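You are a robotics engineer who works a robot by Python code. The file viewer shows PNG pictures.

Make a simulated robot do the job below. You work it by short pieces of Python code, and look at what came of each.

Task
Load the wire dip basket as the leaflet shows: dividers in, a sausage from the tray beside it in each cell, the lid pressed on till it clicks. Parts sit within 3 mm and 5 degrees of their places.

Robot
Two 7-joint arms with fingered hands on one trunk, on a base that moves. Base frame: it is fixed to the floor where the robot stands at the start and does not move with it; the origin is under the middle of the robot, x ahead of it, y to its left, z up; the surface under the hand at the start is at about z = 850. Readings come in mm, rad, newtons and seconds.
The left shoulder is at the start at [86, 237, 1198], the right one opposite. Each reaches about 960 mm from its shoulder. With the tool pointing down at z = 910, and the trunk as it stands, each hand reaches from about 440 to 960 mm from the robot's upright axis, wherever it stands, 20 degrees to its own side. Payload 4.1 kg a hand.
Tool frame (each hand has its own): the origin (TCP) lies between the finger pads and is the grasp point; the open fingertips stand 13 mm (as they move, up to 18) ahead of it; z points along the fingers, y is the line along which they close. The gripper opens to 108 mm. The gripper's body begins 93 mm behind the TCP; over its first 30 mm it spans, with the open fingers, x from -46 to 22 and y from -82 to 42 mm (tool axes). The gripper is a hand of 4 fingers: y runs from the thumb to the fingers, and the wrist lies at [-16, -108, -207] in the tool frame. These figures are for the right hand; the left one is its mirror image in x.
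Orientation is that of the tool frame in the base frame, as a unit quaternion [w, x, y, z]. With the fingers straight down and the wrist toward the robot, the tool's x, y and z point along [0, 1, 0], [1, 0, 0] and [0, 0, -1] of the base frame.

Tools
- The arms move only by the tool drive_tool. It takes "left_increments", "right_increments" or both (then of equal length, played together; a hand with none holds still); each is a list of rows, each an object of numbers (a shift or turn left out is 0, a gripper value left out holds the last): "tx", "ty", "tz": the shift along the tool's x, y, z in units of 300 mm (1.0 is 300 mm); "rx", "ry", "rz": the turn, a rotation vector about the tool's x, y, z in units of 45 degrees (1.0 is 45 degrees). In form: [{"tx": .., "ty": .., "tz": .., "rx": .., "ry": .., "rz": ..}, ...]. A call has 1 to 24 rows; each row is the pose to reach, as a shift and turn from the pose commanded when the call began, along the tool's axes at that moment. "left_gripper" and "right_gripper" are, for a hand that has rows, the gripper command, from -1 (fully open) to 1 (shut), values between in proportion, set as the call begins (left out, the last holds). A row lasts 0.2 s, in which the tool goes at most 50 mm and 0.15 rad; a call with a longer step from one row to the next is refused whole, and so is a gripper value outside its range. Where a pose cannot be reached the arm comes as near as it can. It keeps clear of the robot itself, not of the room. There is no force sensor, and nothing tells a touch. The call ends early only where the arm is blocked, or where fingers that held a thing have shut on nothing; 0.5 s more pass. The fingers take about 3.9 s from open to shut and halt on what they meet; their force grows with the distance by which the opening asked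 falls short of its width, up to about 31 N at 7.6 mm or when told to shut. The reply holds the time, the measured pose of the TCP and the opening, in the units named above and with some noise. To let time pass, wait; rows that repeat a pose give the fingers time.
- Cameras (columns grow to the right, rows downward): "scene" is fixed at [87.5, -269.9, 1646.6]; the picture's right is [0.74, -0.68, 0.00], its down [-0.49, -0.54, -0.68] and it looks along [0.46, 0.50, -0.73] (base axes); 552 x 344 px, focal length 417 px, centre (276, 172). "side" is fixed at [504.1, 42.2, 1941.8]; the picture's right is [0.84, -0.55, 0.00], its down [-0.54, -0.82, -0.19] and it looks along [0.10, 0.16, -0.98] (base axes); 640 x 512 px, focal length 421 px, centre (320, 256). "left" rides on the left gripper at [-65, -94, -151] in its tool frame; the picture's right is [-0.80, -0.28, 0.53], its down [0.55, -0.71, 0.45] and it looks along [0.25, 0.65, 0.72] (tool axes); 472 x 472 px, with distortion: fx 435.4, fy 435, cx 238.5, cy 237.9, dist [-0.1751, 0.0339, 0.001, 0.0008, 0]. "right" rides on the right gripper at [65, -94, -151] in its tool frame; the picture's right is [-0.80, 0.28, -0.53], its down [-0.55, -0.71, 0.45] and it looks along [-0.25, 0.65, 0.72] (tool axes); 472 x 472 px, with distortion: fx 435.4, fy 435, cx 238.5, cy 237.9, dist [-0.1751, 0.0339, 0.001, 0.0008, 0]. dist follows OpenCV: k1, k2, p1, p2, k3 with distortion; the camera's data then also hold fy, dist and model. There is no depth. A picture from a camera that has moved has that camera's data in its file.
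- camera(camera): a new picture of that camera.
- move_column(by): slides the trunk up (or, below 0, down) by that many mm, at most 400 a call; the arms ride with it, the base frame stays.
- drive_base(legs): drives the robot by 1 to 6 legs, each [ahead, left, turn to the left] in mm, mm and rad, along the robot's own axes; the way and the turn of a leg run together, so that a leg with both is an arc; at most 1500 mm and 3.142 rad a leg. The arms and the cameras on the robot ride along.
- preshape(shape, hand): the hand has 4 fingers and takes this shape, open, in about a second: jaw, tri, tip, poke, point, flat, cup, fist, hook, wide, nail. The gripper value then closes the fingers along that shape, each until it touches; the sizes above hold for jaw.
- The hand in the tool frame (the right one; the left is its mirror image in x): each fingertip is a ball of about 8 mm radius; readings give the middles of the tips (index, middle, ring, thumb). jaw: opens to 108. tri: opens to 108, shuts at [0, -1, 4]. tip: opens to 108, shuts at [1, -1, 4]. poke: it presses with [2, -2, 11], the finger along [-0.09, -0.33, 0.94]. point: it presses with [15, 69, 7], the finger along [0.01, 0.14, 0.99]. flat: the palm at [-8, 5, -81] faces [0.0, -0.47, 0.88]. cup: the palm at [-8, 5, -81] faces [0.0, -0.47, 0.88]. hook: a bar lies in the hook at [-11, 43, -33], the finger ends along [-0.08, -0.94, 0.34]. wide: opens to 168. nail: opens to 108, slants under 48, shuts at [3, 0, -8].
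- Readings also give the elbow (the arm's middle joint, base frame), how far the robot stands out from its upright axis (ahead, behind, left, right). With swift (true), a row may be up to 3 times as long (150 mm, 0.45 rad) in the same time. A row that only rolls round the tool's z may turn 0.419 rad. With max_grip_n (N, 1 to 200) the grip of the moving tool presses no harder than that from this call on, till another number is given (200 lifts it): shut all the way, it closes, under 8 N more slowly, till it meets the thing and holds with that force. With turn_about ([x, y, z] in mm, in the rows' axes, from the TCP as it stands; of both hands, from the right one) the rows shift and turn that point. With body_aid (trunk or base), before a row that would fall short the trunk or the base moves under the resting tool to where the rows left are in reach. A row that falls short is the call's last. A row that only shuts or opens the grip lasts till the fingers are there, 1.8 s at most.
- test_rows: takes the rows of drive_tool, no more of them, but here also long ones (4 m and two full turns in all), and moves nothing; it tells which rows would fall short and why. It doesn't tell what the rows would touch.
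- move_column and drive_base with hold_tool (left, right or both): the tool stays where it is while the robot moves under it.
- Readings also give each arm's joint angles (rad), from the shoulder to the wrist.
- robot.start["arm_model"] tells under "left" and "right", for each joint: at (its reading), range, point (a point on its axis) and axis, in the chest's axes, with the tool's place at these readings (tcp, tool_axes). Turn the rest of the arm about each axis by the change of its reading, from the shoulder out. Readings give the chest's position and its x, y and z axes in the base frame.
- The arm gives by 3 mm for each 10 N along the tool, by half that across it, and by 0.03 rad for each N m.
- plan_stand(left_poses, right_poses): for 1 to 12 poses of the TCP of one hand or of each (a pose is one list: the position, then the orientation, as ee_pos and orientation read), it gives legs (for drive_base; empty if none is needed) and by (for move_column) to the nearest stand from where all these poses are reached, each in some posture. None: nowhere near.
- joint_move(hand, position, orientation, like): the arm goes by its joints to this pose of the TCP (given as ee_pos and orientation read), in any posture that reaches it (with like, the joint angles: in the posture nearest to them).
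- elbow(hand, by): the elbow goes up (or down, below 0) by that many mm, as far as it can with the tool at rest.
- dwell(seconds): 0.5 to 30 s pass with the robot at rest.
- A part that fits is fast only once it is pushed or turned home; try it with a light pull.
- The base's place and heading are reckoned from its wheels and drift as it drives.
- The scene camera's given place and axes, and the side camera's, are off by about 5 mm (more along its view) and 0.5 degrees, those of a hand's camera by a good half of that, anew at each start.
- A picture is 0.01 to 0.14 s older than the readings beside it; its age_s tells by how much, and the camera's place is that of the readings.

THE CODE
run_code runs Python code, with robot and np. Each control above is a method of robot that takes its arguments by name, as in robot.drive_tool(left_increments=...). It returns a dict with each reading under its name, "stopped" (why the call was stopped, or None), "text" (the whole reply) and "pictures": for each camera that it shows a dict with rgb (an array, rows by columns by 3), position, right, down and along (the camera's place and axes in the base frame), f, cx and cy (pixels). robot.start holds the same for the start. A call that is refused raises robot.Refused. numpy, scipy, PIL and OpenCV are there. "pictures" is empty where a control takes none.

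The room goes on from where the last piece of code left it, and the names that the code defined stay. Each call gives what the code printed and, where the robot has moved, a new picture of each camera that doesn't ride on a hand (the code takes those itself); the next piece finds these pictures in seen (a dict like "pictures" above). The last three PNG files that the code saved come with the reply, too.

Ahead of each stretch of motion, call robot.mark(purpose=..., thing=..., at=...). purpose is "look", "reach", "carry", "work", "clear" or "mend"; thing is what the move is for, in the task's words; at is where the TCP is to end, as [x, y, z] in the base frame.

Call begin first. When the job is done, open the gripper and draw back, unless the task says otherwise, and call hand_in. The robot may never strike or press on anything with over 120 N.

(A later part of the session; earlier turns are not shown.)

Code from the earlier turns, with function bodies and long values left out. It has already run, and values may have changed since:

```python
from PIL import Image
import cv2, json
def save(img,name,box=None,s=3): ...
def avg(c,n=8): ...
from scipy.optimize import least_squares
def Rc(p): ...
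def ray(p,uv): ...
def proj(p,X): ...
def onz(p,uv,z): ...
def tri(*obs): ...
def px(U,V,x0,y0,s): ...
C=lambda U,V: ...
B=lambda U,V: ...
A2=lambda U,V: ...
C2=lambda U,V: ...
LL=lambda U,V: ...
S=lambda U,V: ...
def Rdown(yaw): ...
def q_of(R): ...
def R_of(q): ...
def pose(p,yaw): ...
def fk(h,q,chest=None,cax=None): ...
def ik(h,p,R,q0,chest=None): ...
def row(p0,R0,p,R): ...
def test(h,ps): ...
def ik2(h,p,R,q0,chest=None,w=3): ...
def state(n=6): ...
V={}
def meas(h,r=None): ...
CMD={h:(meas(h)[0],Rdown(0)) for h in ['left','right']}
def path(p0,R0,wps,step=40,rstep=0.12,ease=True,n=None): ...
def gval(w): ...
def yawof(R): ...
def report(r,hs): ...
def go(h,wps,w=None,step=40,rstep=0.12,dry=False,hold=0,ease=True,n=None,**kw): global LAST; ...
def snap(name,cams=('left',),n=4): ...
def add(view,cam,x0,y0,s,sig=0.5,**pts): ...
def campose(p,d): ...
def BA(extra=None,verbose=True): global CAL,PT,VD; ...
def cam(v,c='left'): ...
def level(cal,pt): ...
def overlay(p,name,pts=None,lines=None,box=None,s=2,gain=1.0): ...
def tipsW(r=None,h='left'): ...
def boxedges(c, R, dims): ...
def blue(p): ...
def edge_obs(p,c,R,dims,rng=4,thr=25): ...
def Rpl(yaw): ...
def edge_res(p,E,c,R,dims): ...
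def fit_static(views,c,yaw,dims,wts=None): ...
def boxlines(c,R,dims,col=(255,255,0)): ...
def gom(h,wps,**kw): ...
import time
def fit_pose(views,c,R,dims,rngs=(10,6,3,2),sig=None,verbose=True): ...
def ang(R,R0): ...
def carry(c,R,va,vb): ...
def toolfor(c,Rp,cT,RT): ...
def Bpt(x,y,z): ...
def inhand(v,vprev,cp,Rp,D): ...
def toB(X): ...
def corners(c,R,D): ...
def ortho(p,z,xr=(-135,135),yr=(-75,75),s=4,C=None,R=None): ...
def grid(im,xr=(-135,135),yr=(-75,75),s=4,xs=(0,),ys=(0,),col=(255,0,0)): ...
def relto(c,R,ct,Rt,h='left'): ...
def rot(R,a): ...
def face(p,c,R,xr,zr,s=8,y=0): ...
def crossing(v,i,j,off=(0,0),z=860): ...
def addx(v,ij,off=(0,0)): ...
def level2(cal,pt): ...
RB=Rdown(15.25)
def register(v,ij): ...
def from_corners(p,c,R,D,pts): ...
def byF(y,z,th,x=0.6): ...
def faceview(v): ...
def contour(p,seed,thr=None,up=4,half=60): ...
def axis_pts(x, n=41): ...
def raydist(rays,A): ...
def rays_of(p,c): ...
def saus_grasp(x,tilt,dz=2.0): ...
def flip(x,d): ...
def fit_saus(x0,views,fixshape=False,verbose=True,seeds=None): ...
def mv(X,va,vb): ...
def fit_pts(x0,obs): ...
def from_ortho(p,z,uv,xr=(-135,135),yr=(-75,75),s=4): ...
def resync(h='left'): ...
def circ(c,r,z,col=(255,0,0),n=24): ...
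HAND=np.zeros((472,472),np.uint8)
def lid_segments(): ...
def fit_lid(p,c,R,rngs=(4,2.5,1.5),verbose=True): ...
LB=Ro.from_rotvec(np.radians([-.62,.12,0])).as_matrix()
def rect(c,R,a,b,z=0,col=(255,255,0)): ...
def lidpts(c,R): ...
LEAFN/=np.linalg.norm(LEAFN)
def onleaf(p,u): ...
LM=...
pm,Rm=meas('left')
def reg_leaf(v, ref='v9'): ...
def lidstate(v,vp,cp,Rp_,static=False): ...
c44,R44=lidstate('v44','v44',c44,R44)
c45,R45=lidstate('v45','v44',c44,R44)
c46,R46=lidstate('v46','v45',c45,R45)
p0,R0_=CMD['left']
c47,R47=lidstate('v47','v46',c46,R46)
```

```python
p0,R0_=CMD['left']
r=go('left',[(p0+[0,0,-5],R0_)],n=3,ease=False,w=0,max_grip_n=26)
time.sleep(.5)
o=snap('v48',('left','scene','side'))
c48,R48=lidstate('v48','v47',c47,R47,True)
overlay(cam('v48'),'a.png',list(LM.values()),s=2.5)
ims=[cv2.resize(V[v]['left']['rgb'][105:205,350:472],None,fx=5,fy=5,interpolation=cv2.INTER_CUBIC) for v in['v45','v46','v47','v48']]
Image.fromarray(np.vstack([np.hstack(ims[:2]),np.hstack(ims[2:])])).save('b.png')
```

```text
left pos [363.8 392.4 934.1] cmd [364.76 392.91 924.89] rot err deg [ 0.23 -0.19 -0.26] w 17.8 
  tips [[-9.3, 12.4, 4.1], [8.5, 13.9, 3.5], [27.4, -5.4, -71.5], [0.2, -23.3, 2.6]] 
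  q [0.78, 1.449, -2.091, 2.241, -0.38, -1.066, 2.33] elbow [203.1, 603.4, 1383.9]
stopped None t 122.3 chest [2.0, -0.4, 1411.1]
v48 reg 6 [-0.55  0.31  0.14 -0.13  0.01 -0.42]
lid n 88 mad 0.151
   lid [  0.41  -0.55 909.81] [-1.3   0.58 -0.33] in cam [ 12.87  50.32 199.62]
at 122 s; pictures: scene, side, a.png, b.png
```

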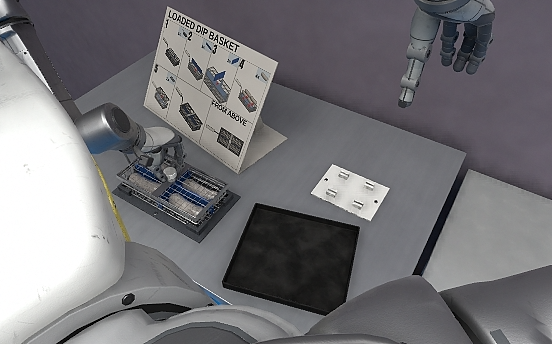

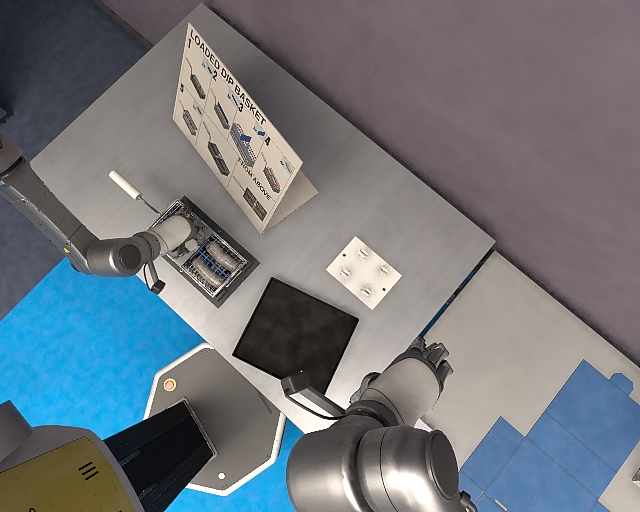

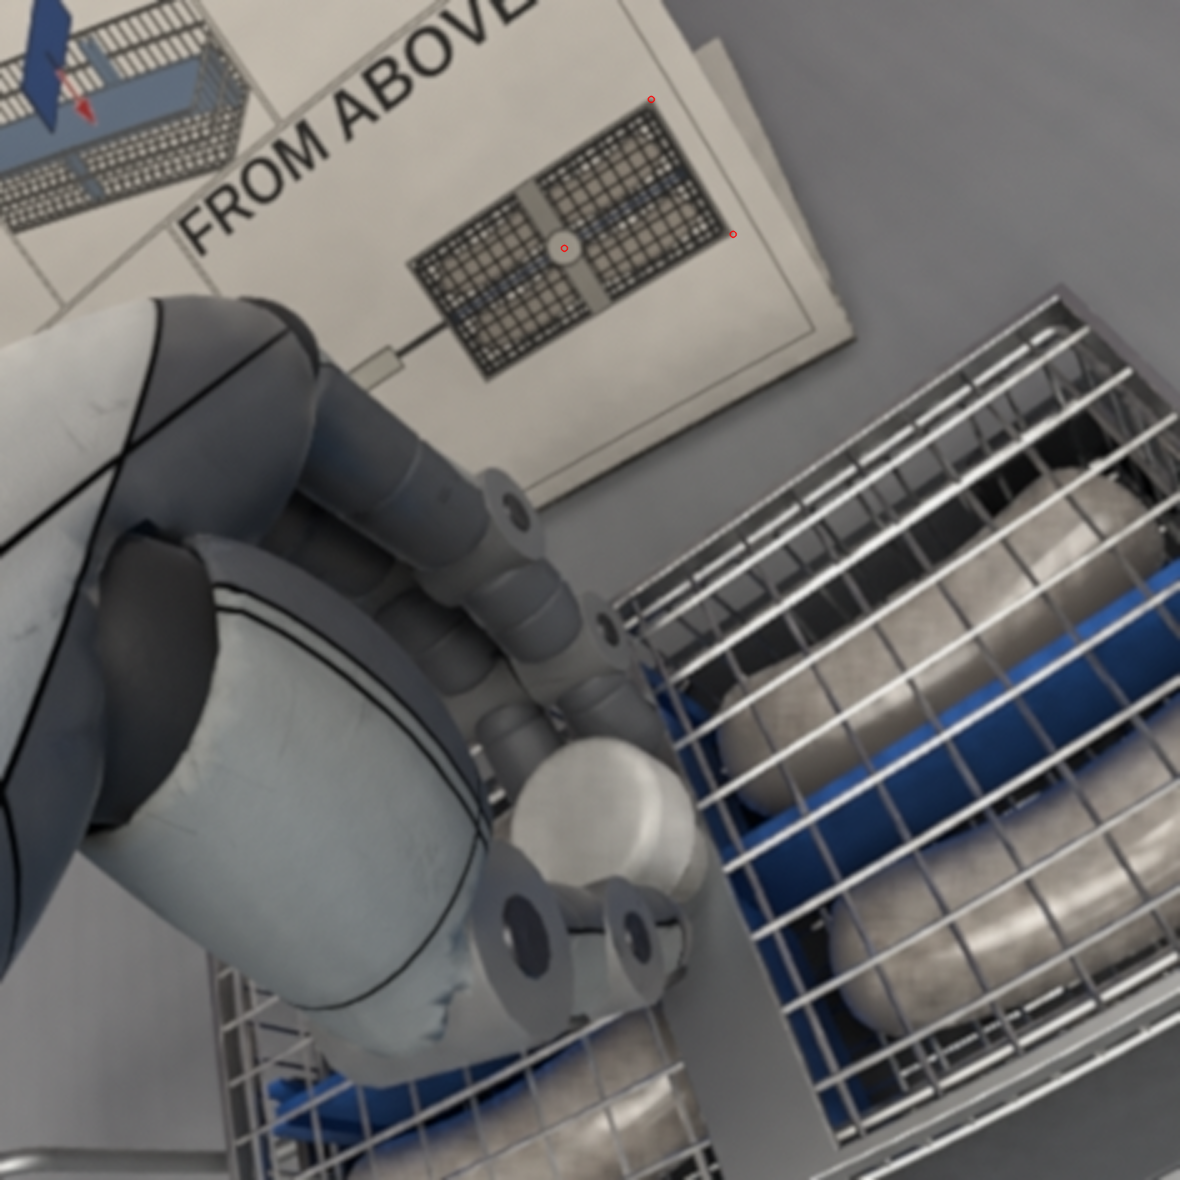

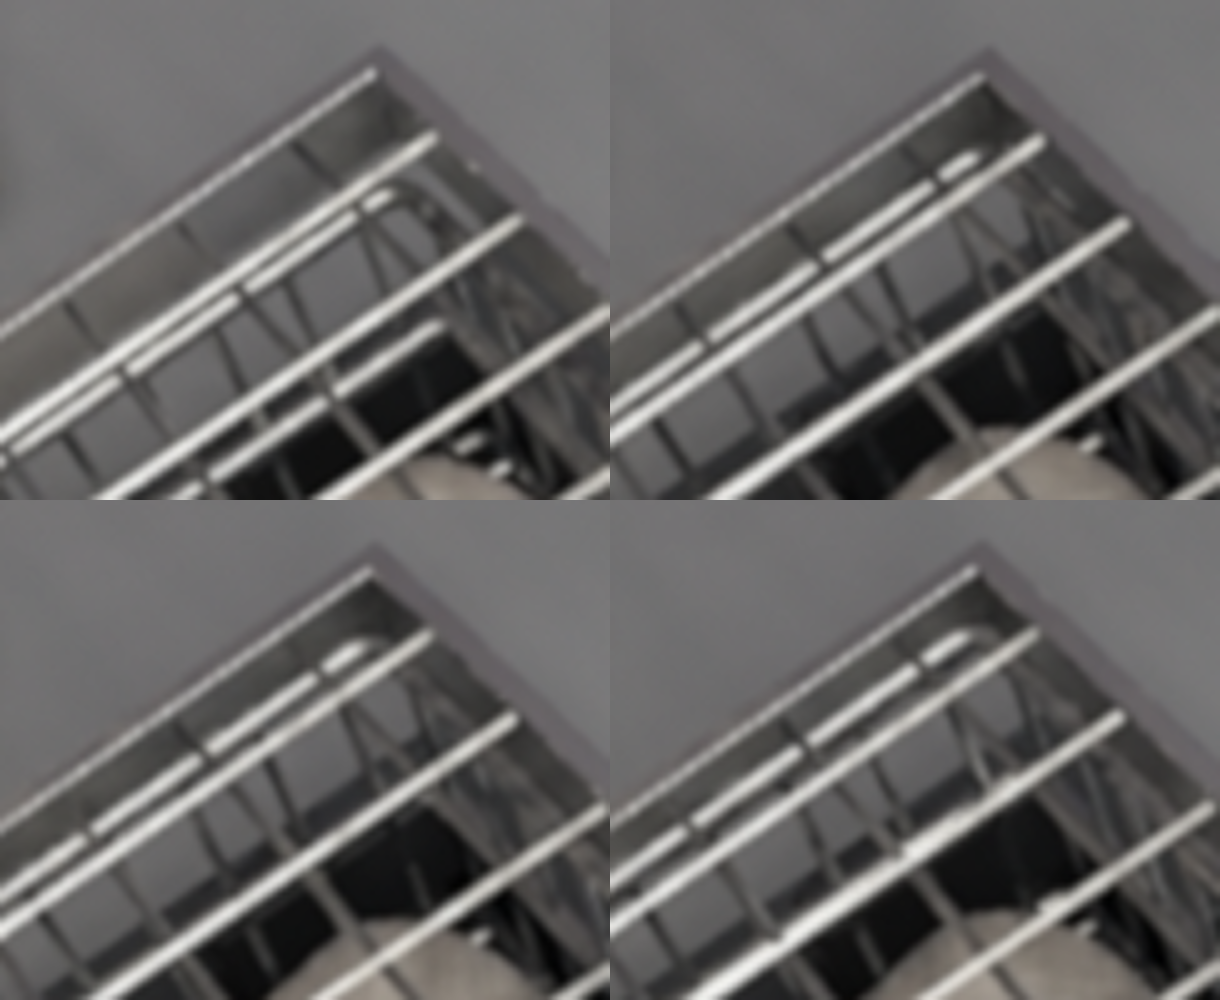

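```python
p0,R0_=CMD['left']
r=go('left',[(p0+[0,0,-4.5],R0_)],n=3,ease=False)
time.sleep(.5)
o=snap('v49',('left','scene','side'))
c49,R49=lidstate('v49','v47',c47,R47)
def cmpv(vs_):
    ims=[np.vstack([cv2.resize(V[v]['left']['rgb'][105:175,390:460],None,fx=4.5,fy=4.5,interpolation=cv2.INTER_CUBIC),cv2.resize(V[v]['left']['rgb'][390:460,80:150],None,fx=4.5,fy=4.5,interpolation=cv2.INTER_CUBIC),cv2.resize(V[v]['left']['rgb'][400:470,330:400],None,fx=4.5,fy=4.5,interpolation=cv2.INTER_CUBIC),cv2.resize(V[v]['scene']['rgb'][195:245,175:225],None,fx=6.3,fy=6.3,interpolation=cv2.INTER_CUBIC)]) for v in vs_]
    Image.fromarray(np.hstack(ims)).save('b.png')
cmpv(['v46','v47','v48','v49'])
overlay(cam('v49'),'a.png',list(LM.values()),s=2.5)
```

```text
left pos [364.6 391.9 931.9] cmd [364.76 392.91 920.39] rot err deg [ 0.23 -0.19 -0.26] w 18.3 
  tips [[-9.3, 12.4, 4.1], [8.9, 13.9, 2.5], [27.4, -5.4, -71.5], [0.2, -23.3, 2.6]] 
  q [0.777, 1.447, -2.089, 2.236, -0.38, -1.065, 2.33] elbow [203.1, 603.4, 1383.9]
stopped None t 123.4 chest [1.5, -1.3, 1410.8]
v49 reg 6 [ 1.35  0.05 -0.2   0.01  0.24  0.09]
lid n 89 mad 0.15
   lid [  0.33  -0.31 909.59] [-1.31  0.56 -0.33] in cam [ 12.55  50.24 199.03]
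at 123 s; pictures: scene, side, b.png, a.png
```

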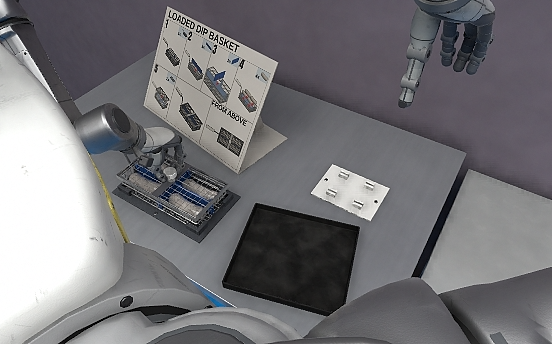

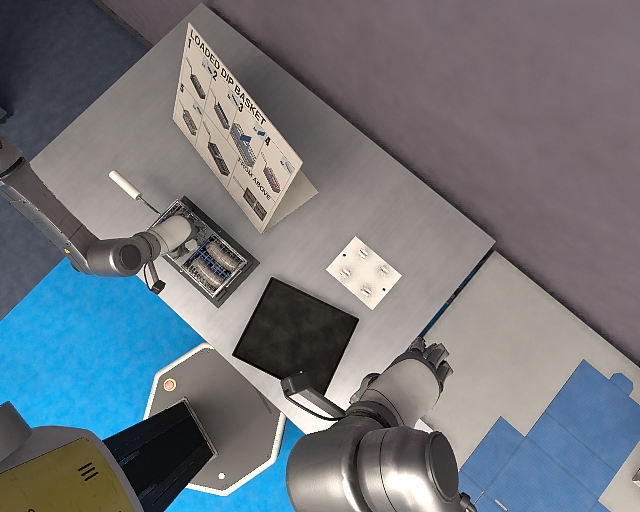

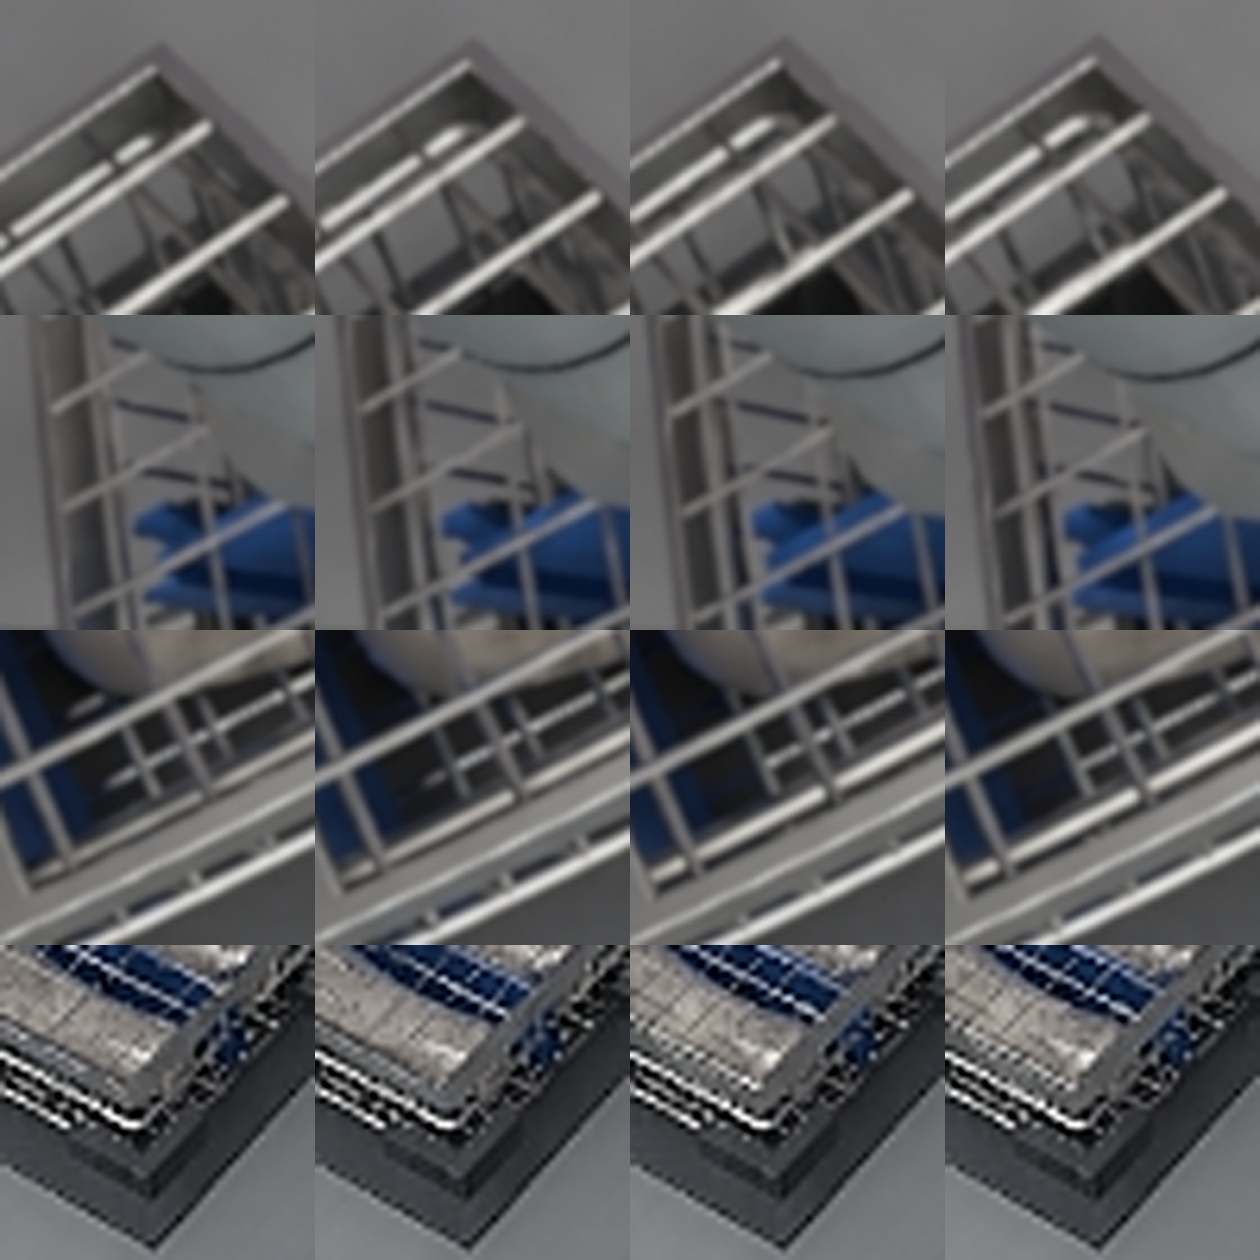

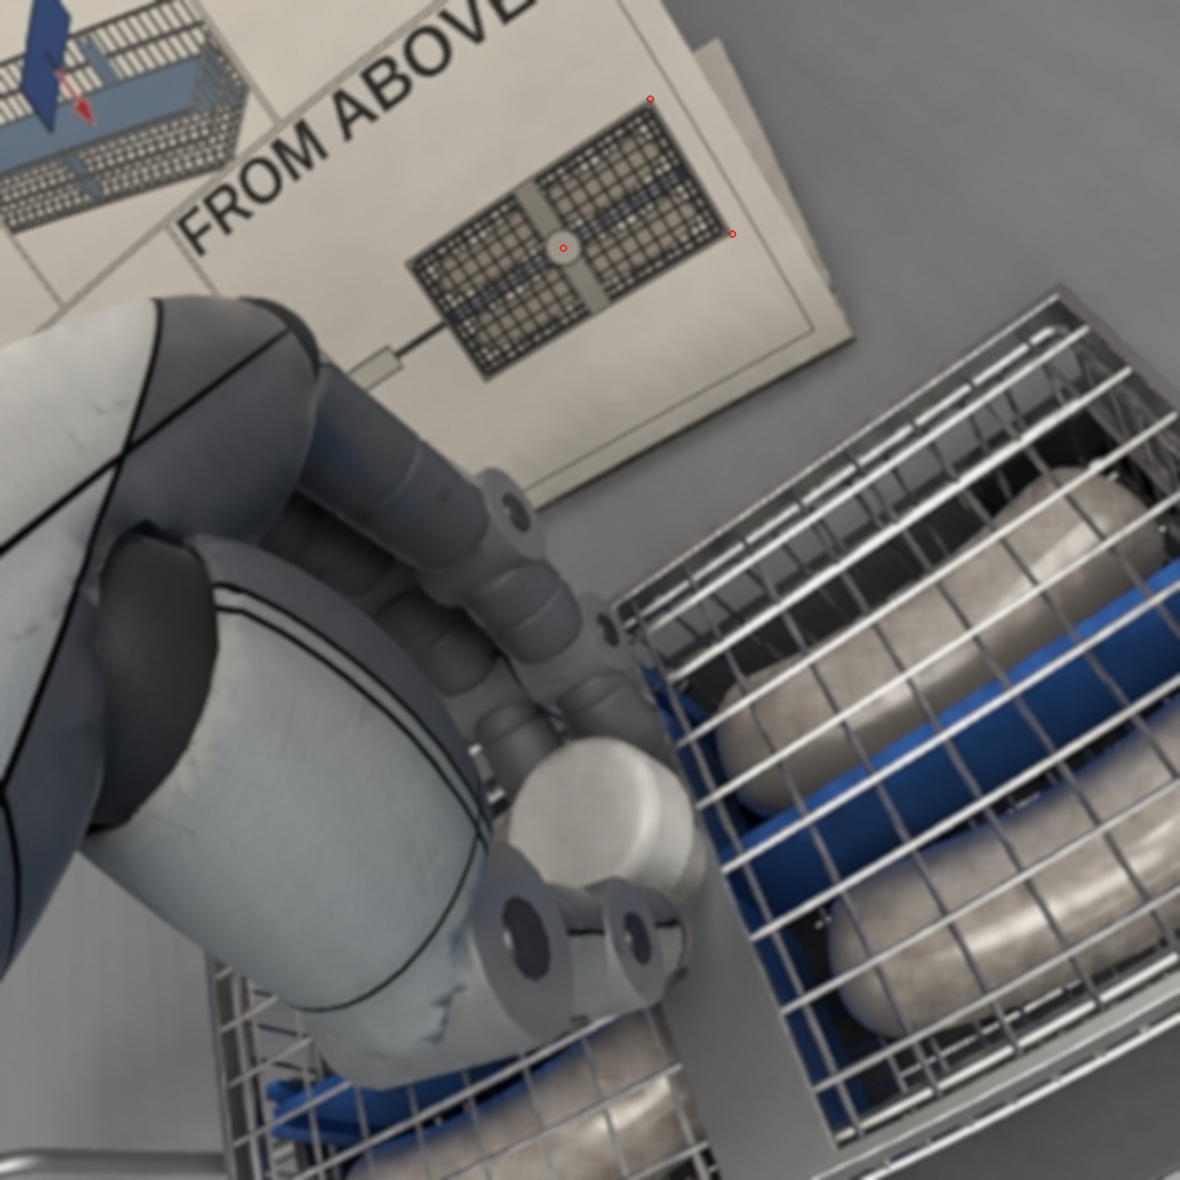

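```python
p0,R0_=CMD['left']
robot.mark(purpose='work',thing='lid',at=[365,393,936])
r=go('left',[(np.r_[p0[:2],936.3],R0_)],n=5)
time.sleep(1)
o=snap('v50',('left','scene','side'))
c50,R50=lidstate('v50','v47',c47,R47)
cmpv(['v46','v47','v49','v50'])
overlay(cam('v50'),'a.png',list(LM.values()),s=2.5)
```

```text
left pos [363.4 393.8 934.8] cmd [364.76 392.91 936.3 ] rot err deg [ 0.05 -0.06  0.06] w 16.2 
  tips [[-9.1, 15.2, 4.3], [10.5, 14.4, 4.6], [27.4, -5.4, -71.5], [0.8, -21.6, 3.5]] 
  q [0.771, 1.457, -2.082, 2.255, -0.377, -1.075, 2.325] elbow [200.5, 605.6, 1386.0]
stopped None t 124.9 chest [4.2, 2.9, 1411.9]
v50 reg 6 [ 0.25  1.54 -0.94 -0.22  0.21 -0.31]
lid n 82 mad 0.12
   lid [  1.16  -0.3  910.83] [-0.25  0.03 -0.46] in cam [ 13.48  49.88 199.65]
at 125 s; pictures: scene, side, b.png, a.png
```

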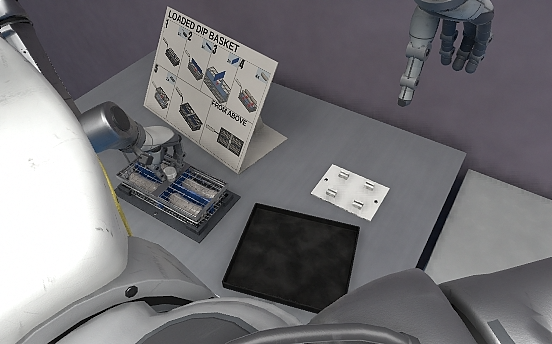

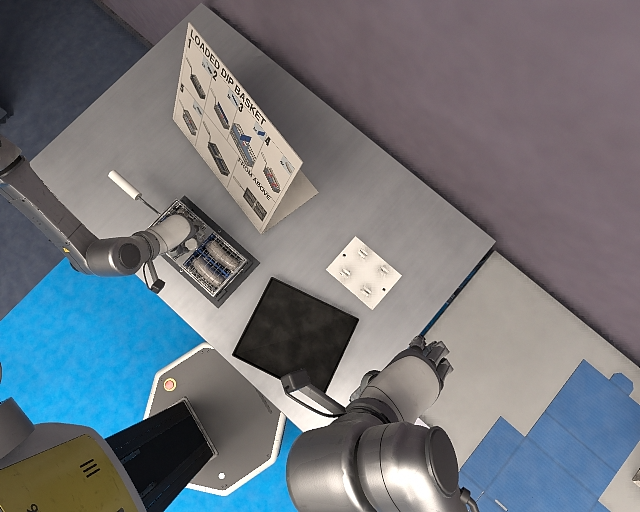

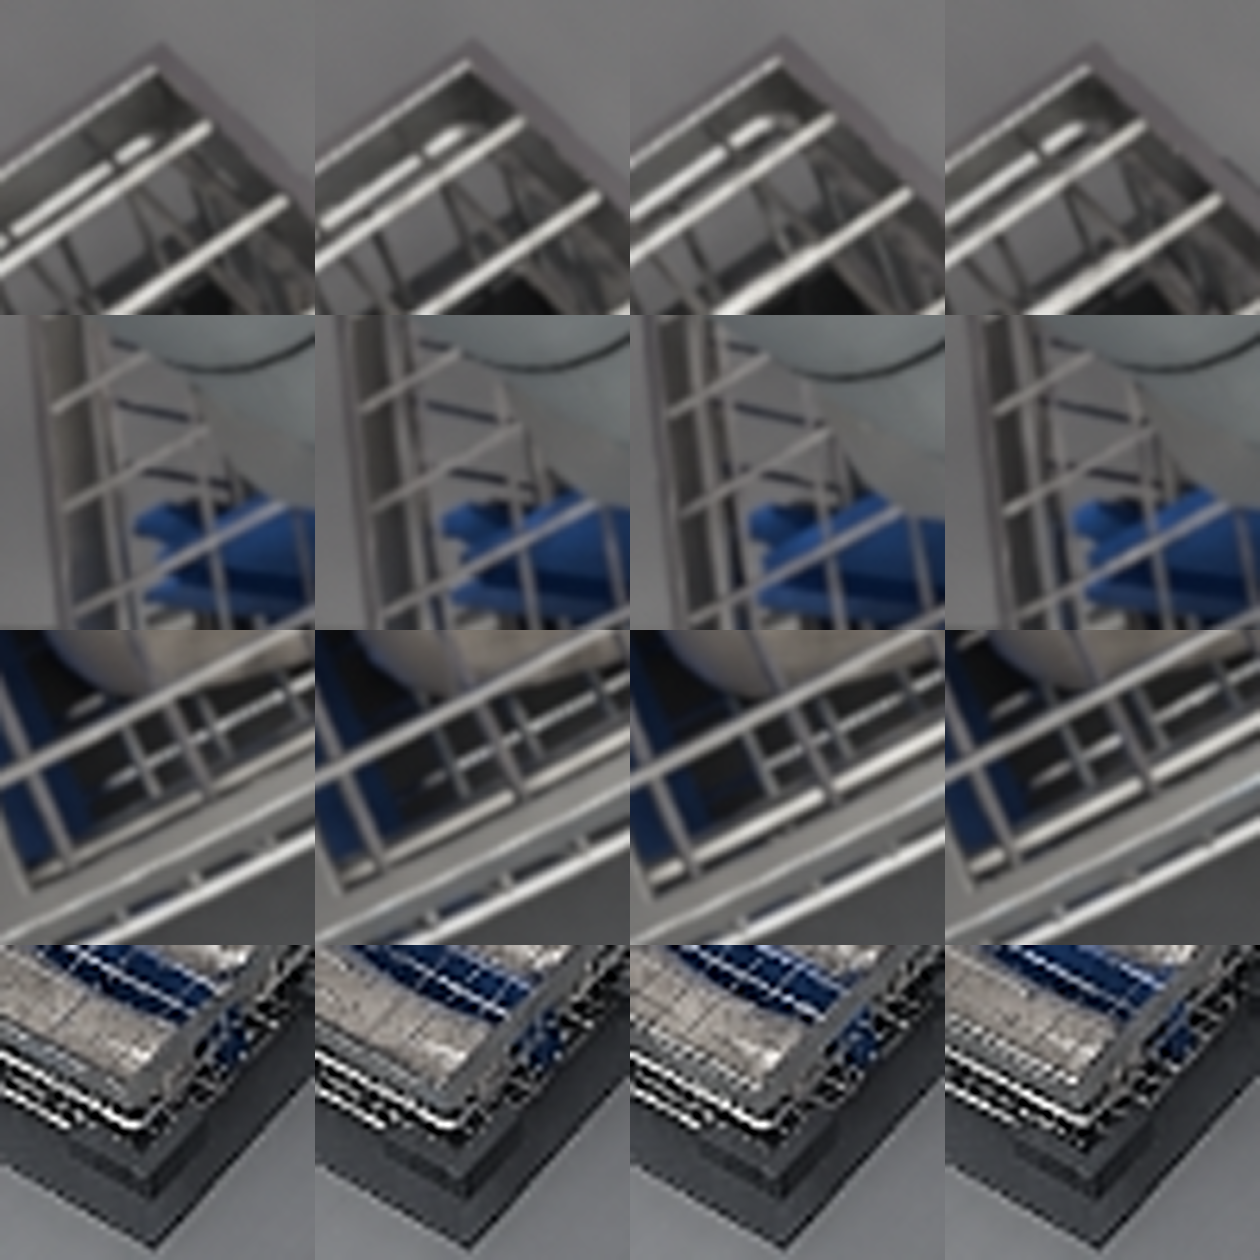

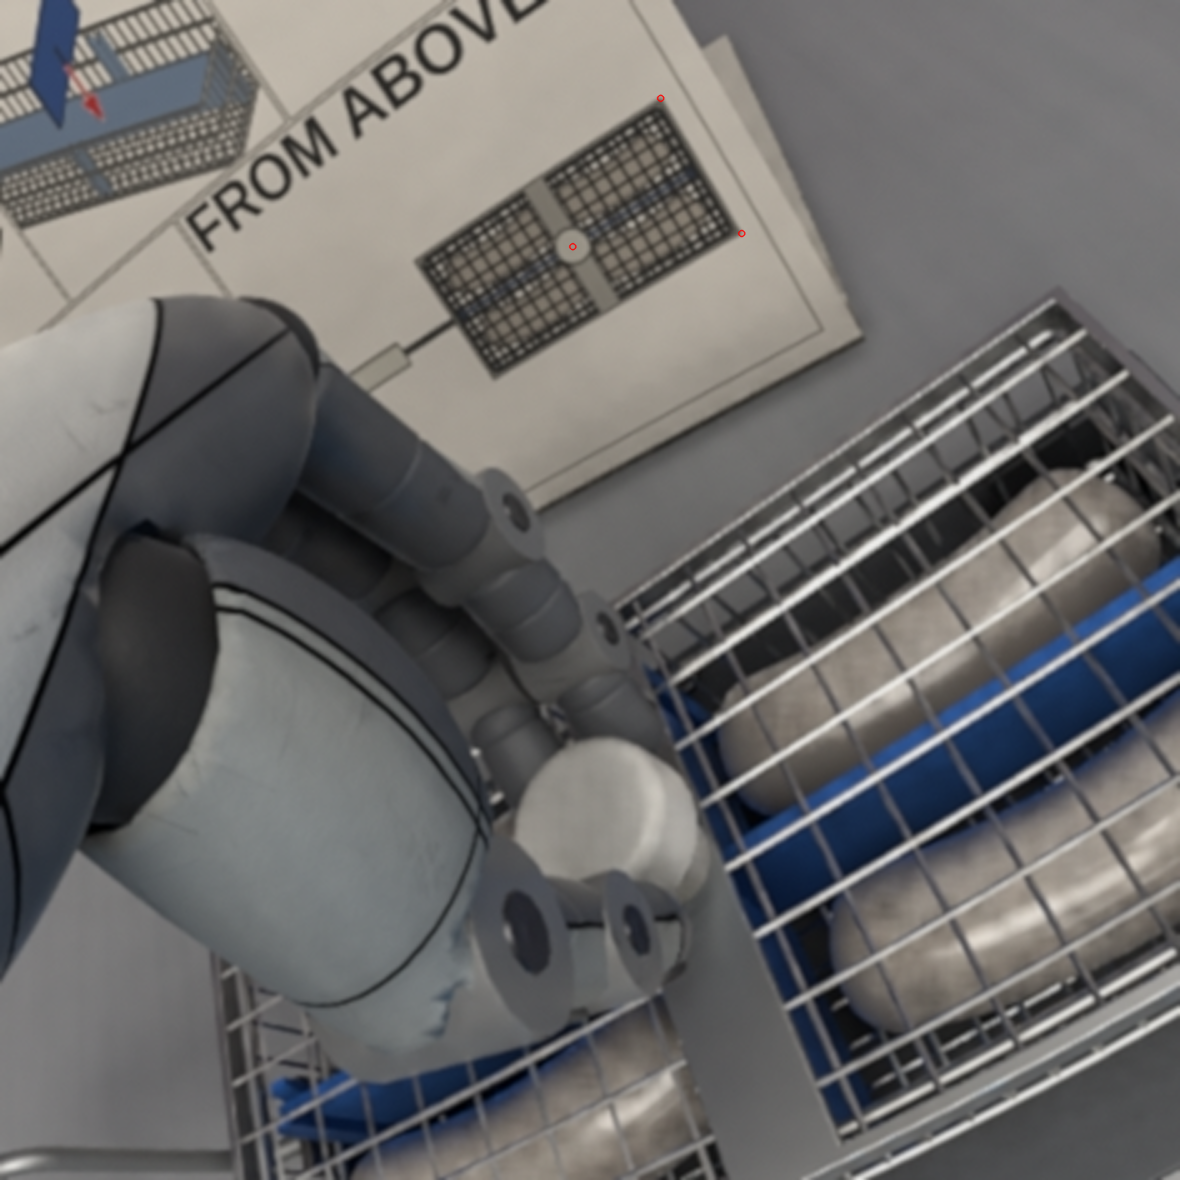

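```python
p0,R0_=CMD['left']
pend=np.array([440,215,1060.])
robot.mark(purpose='clear',thing='lid',at=pend.tolist())
r=go('left',[(np.r_[p0[:2],933.3],R0_)],n=1,hold=4,w=46)
p0,R0_=CMD['left']
assert r['left_grip_width']>36
wp=[(p0+[0,0,35],R0_),(p0+[15,-40,75],R0_),(pend,Rdown(5))]
go('left',wp,dry=True,step=35)
r=go('left',wp,step=35)
time.sleep(1)
o=snap('v51',('left','scene','side'),8)
Image.fromarray(np.vstack([grid(ortho(cam('v51',c),911.5),xs=(-121.5,0,121.5),ys=(-59,0,59)) for c in['side','scene']])).save('c.png')
overlay(cam('v51','scene'),'b.png',box=(75,110,255,250),s=6,lines=circ(Bpt(0,-.3,0),15,939))
```

```text
left pos [364.7 392.3 933.9] cmd [364.76 392.91 933.3 ] rot err deg [-0.04  0.01  0.16] w 47.3 
  tips [[-10.6, 31.2, 4.0], [8.9, 31.3, 4.9], [26.5, -7.9, -60.3], [3.6, -32.1, 3.0]] 
  q [0.77, 1.454, -2.08, 2.251, -0.374, -1.075, 2.325] elbow [199.6, 602.6, 1381.3]
stopped None t 126.3 chest [4.1, 2.0, 1410.9]
10 every row is in reach
left fingertips at the last pose, as now bent (base frame): [[471.0, 208.0, 1056.0], [470.0, 227.0, 1056.0], [429.0, 241.0, 1121.0], [408.0, 215.0, 1057.0]]
left pos [ 439.8  212.  1061.3] cmd [ 440.  215. 1060.] rot err deg [0.16 0.01 0.19] w 46.8 
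  tips [[-10.6, 31.2, 4.0], [8.9, 31.3, 4.9], [27.8, -8.0, -60.3], [3.0, -30.5, 2.7]] 
  q [0.009, 0.229, -0.452, 2.478, -0.155, -1.834, 0.529] elbow [100.5, 311.5, 1035.3]
stopped None t 131.4 chest [5.2, 0.3, 1410.3]
at 131 s; pictures: scene, side, c.png, b.png
```

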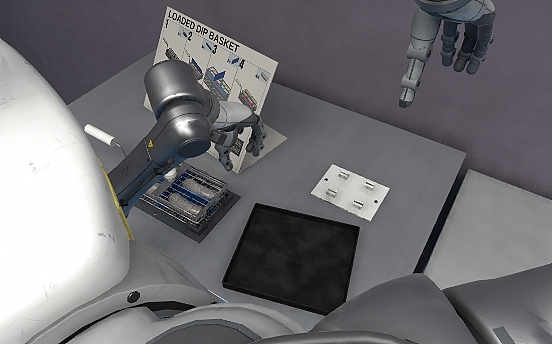

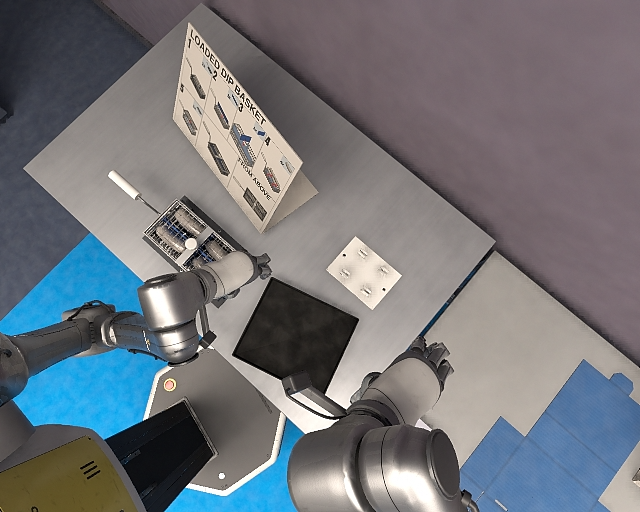

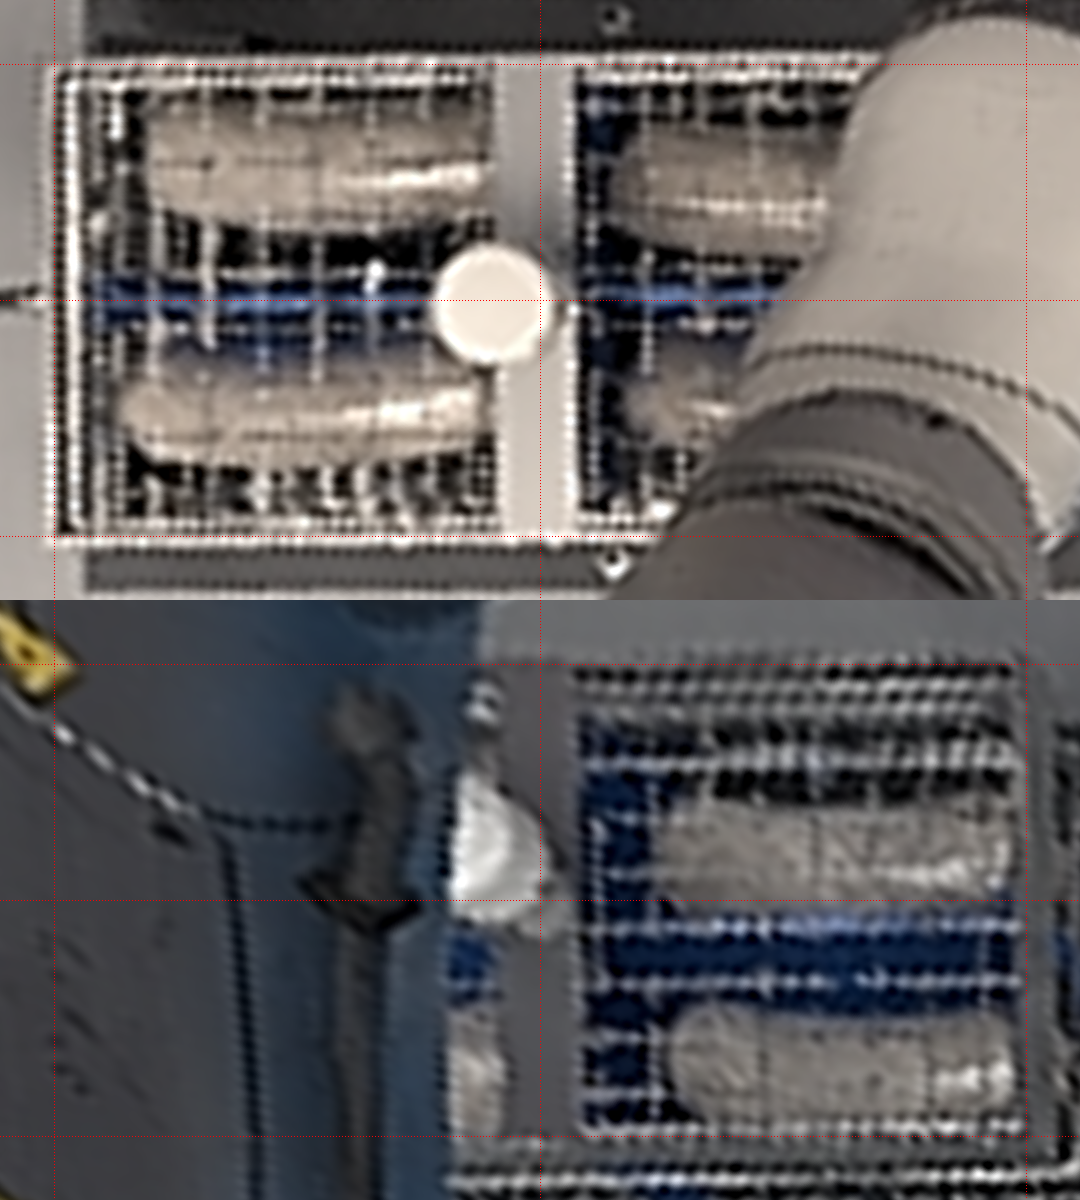

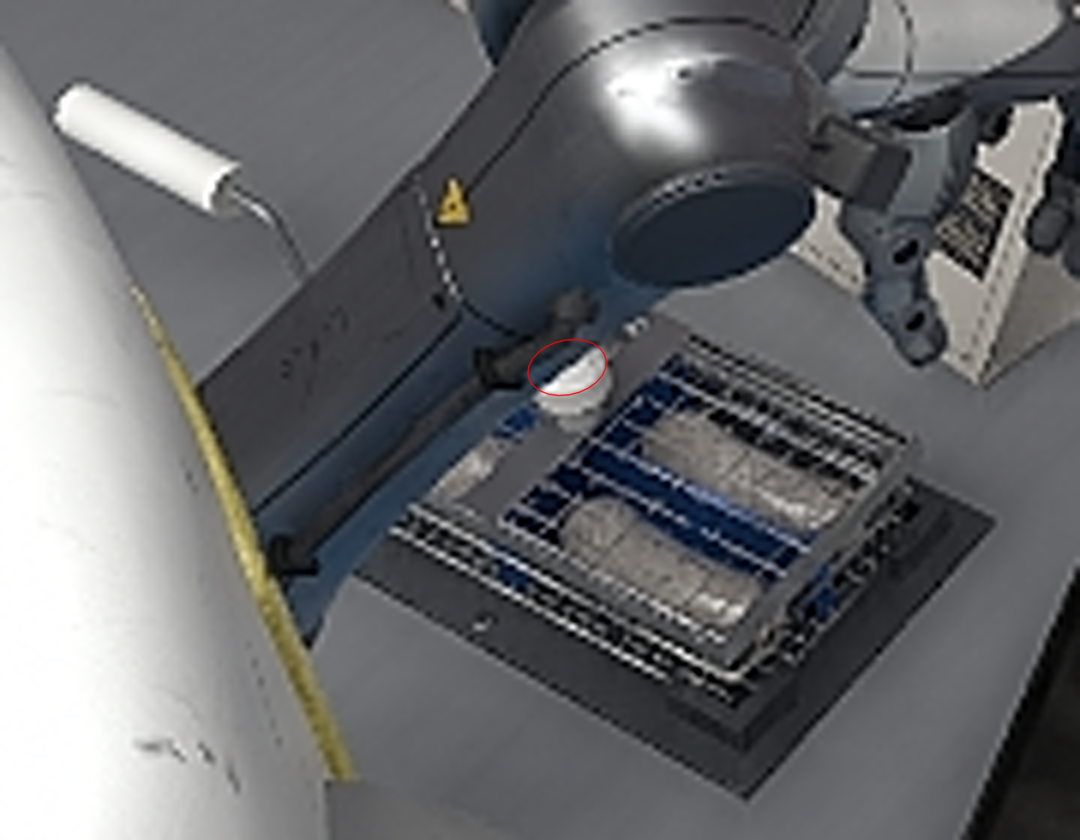

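```python
def shift(a,b,box):
    x0,y0,x1,y1=box; g=lambda p:cv2.resize(p['rgb'][y0:y1,x0:x1].mean(2).astype(np.float32),None,fx=5,fy=5,interpolation=cv2.INTER_CUBIC)
    m=cv2.matchTemplate(g(b),g(a)[20:-20,20:-20],cv2.TM_CCOEFF_NORMED); j,i=np.unravel_index(m.argmax(),m.shape); return (np.array([i,j])-20)/5*2.5,round(float(m.max()),2)
for n,b in dict(handle=(103,165,145,203),leaflet=(180,15,230,70),tray=(335,300,368,335),stand=(345,285,395,315)).items():
    print(n,'mm since start',shift(V['v1']['side'] if n!='handle' else V['v3']['side'],V['v51']['side'],b),'since the pull',shift(V['v50']['side'],V['v51']['side'],b))
```

```text
handle mm since start (array([-2.5,  1.5]), 0.99) since the pull (array([0., 0.]), 0.99)
leaflet mm since start (array([0., 0.]), 1.0) since the pull (array([0., 0.]), 1.0)
tray mm since start (array([0., 0.]), 0.99) since the pull (array([0., 0.]), 1.0)
stand mm since start (array([0., 0.]), 0.87) since the pull (array([0., 0.]), 1.0)
at 131 s; pictures: none, as the robot has not moved
```

Request:
hand_in()

```text
Handed in.
```

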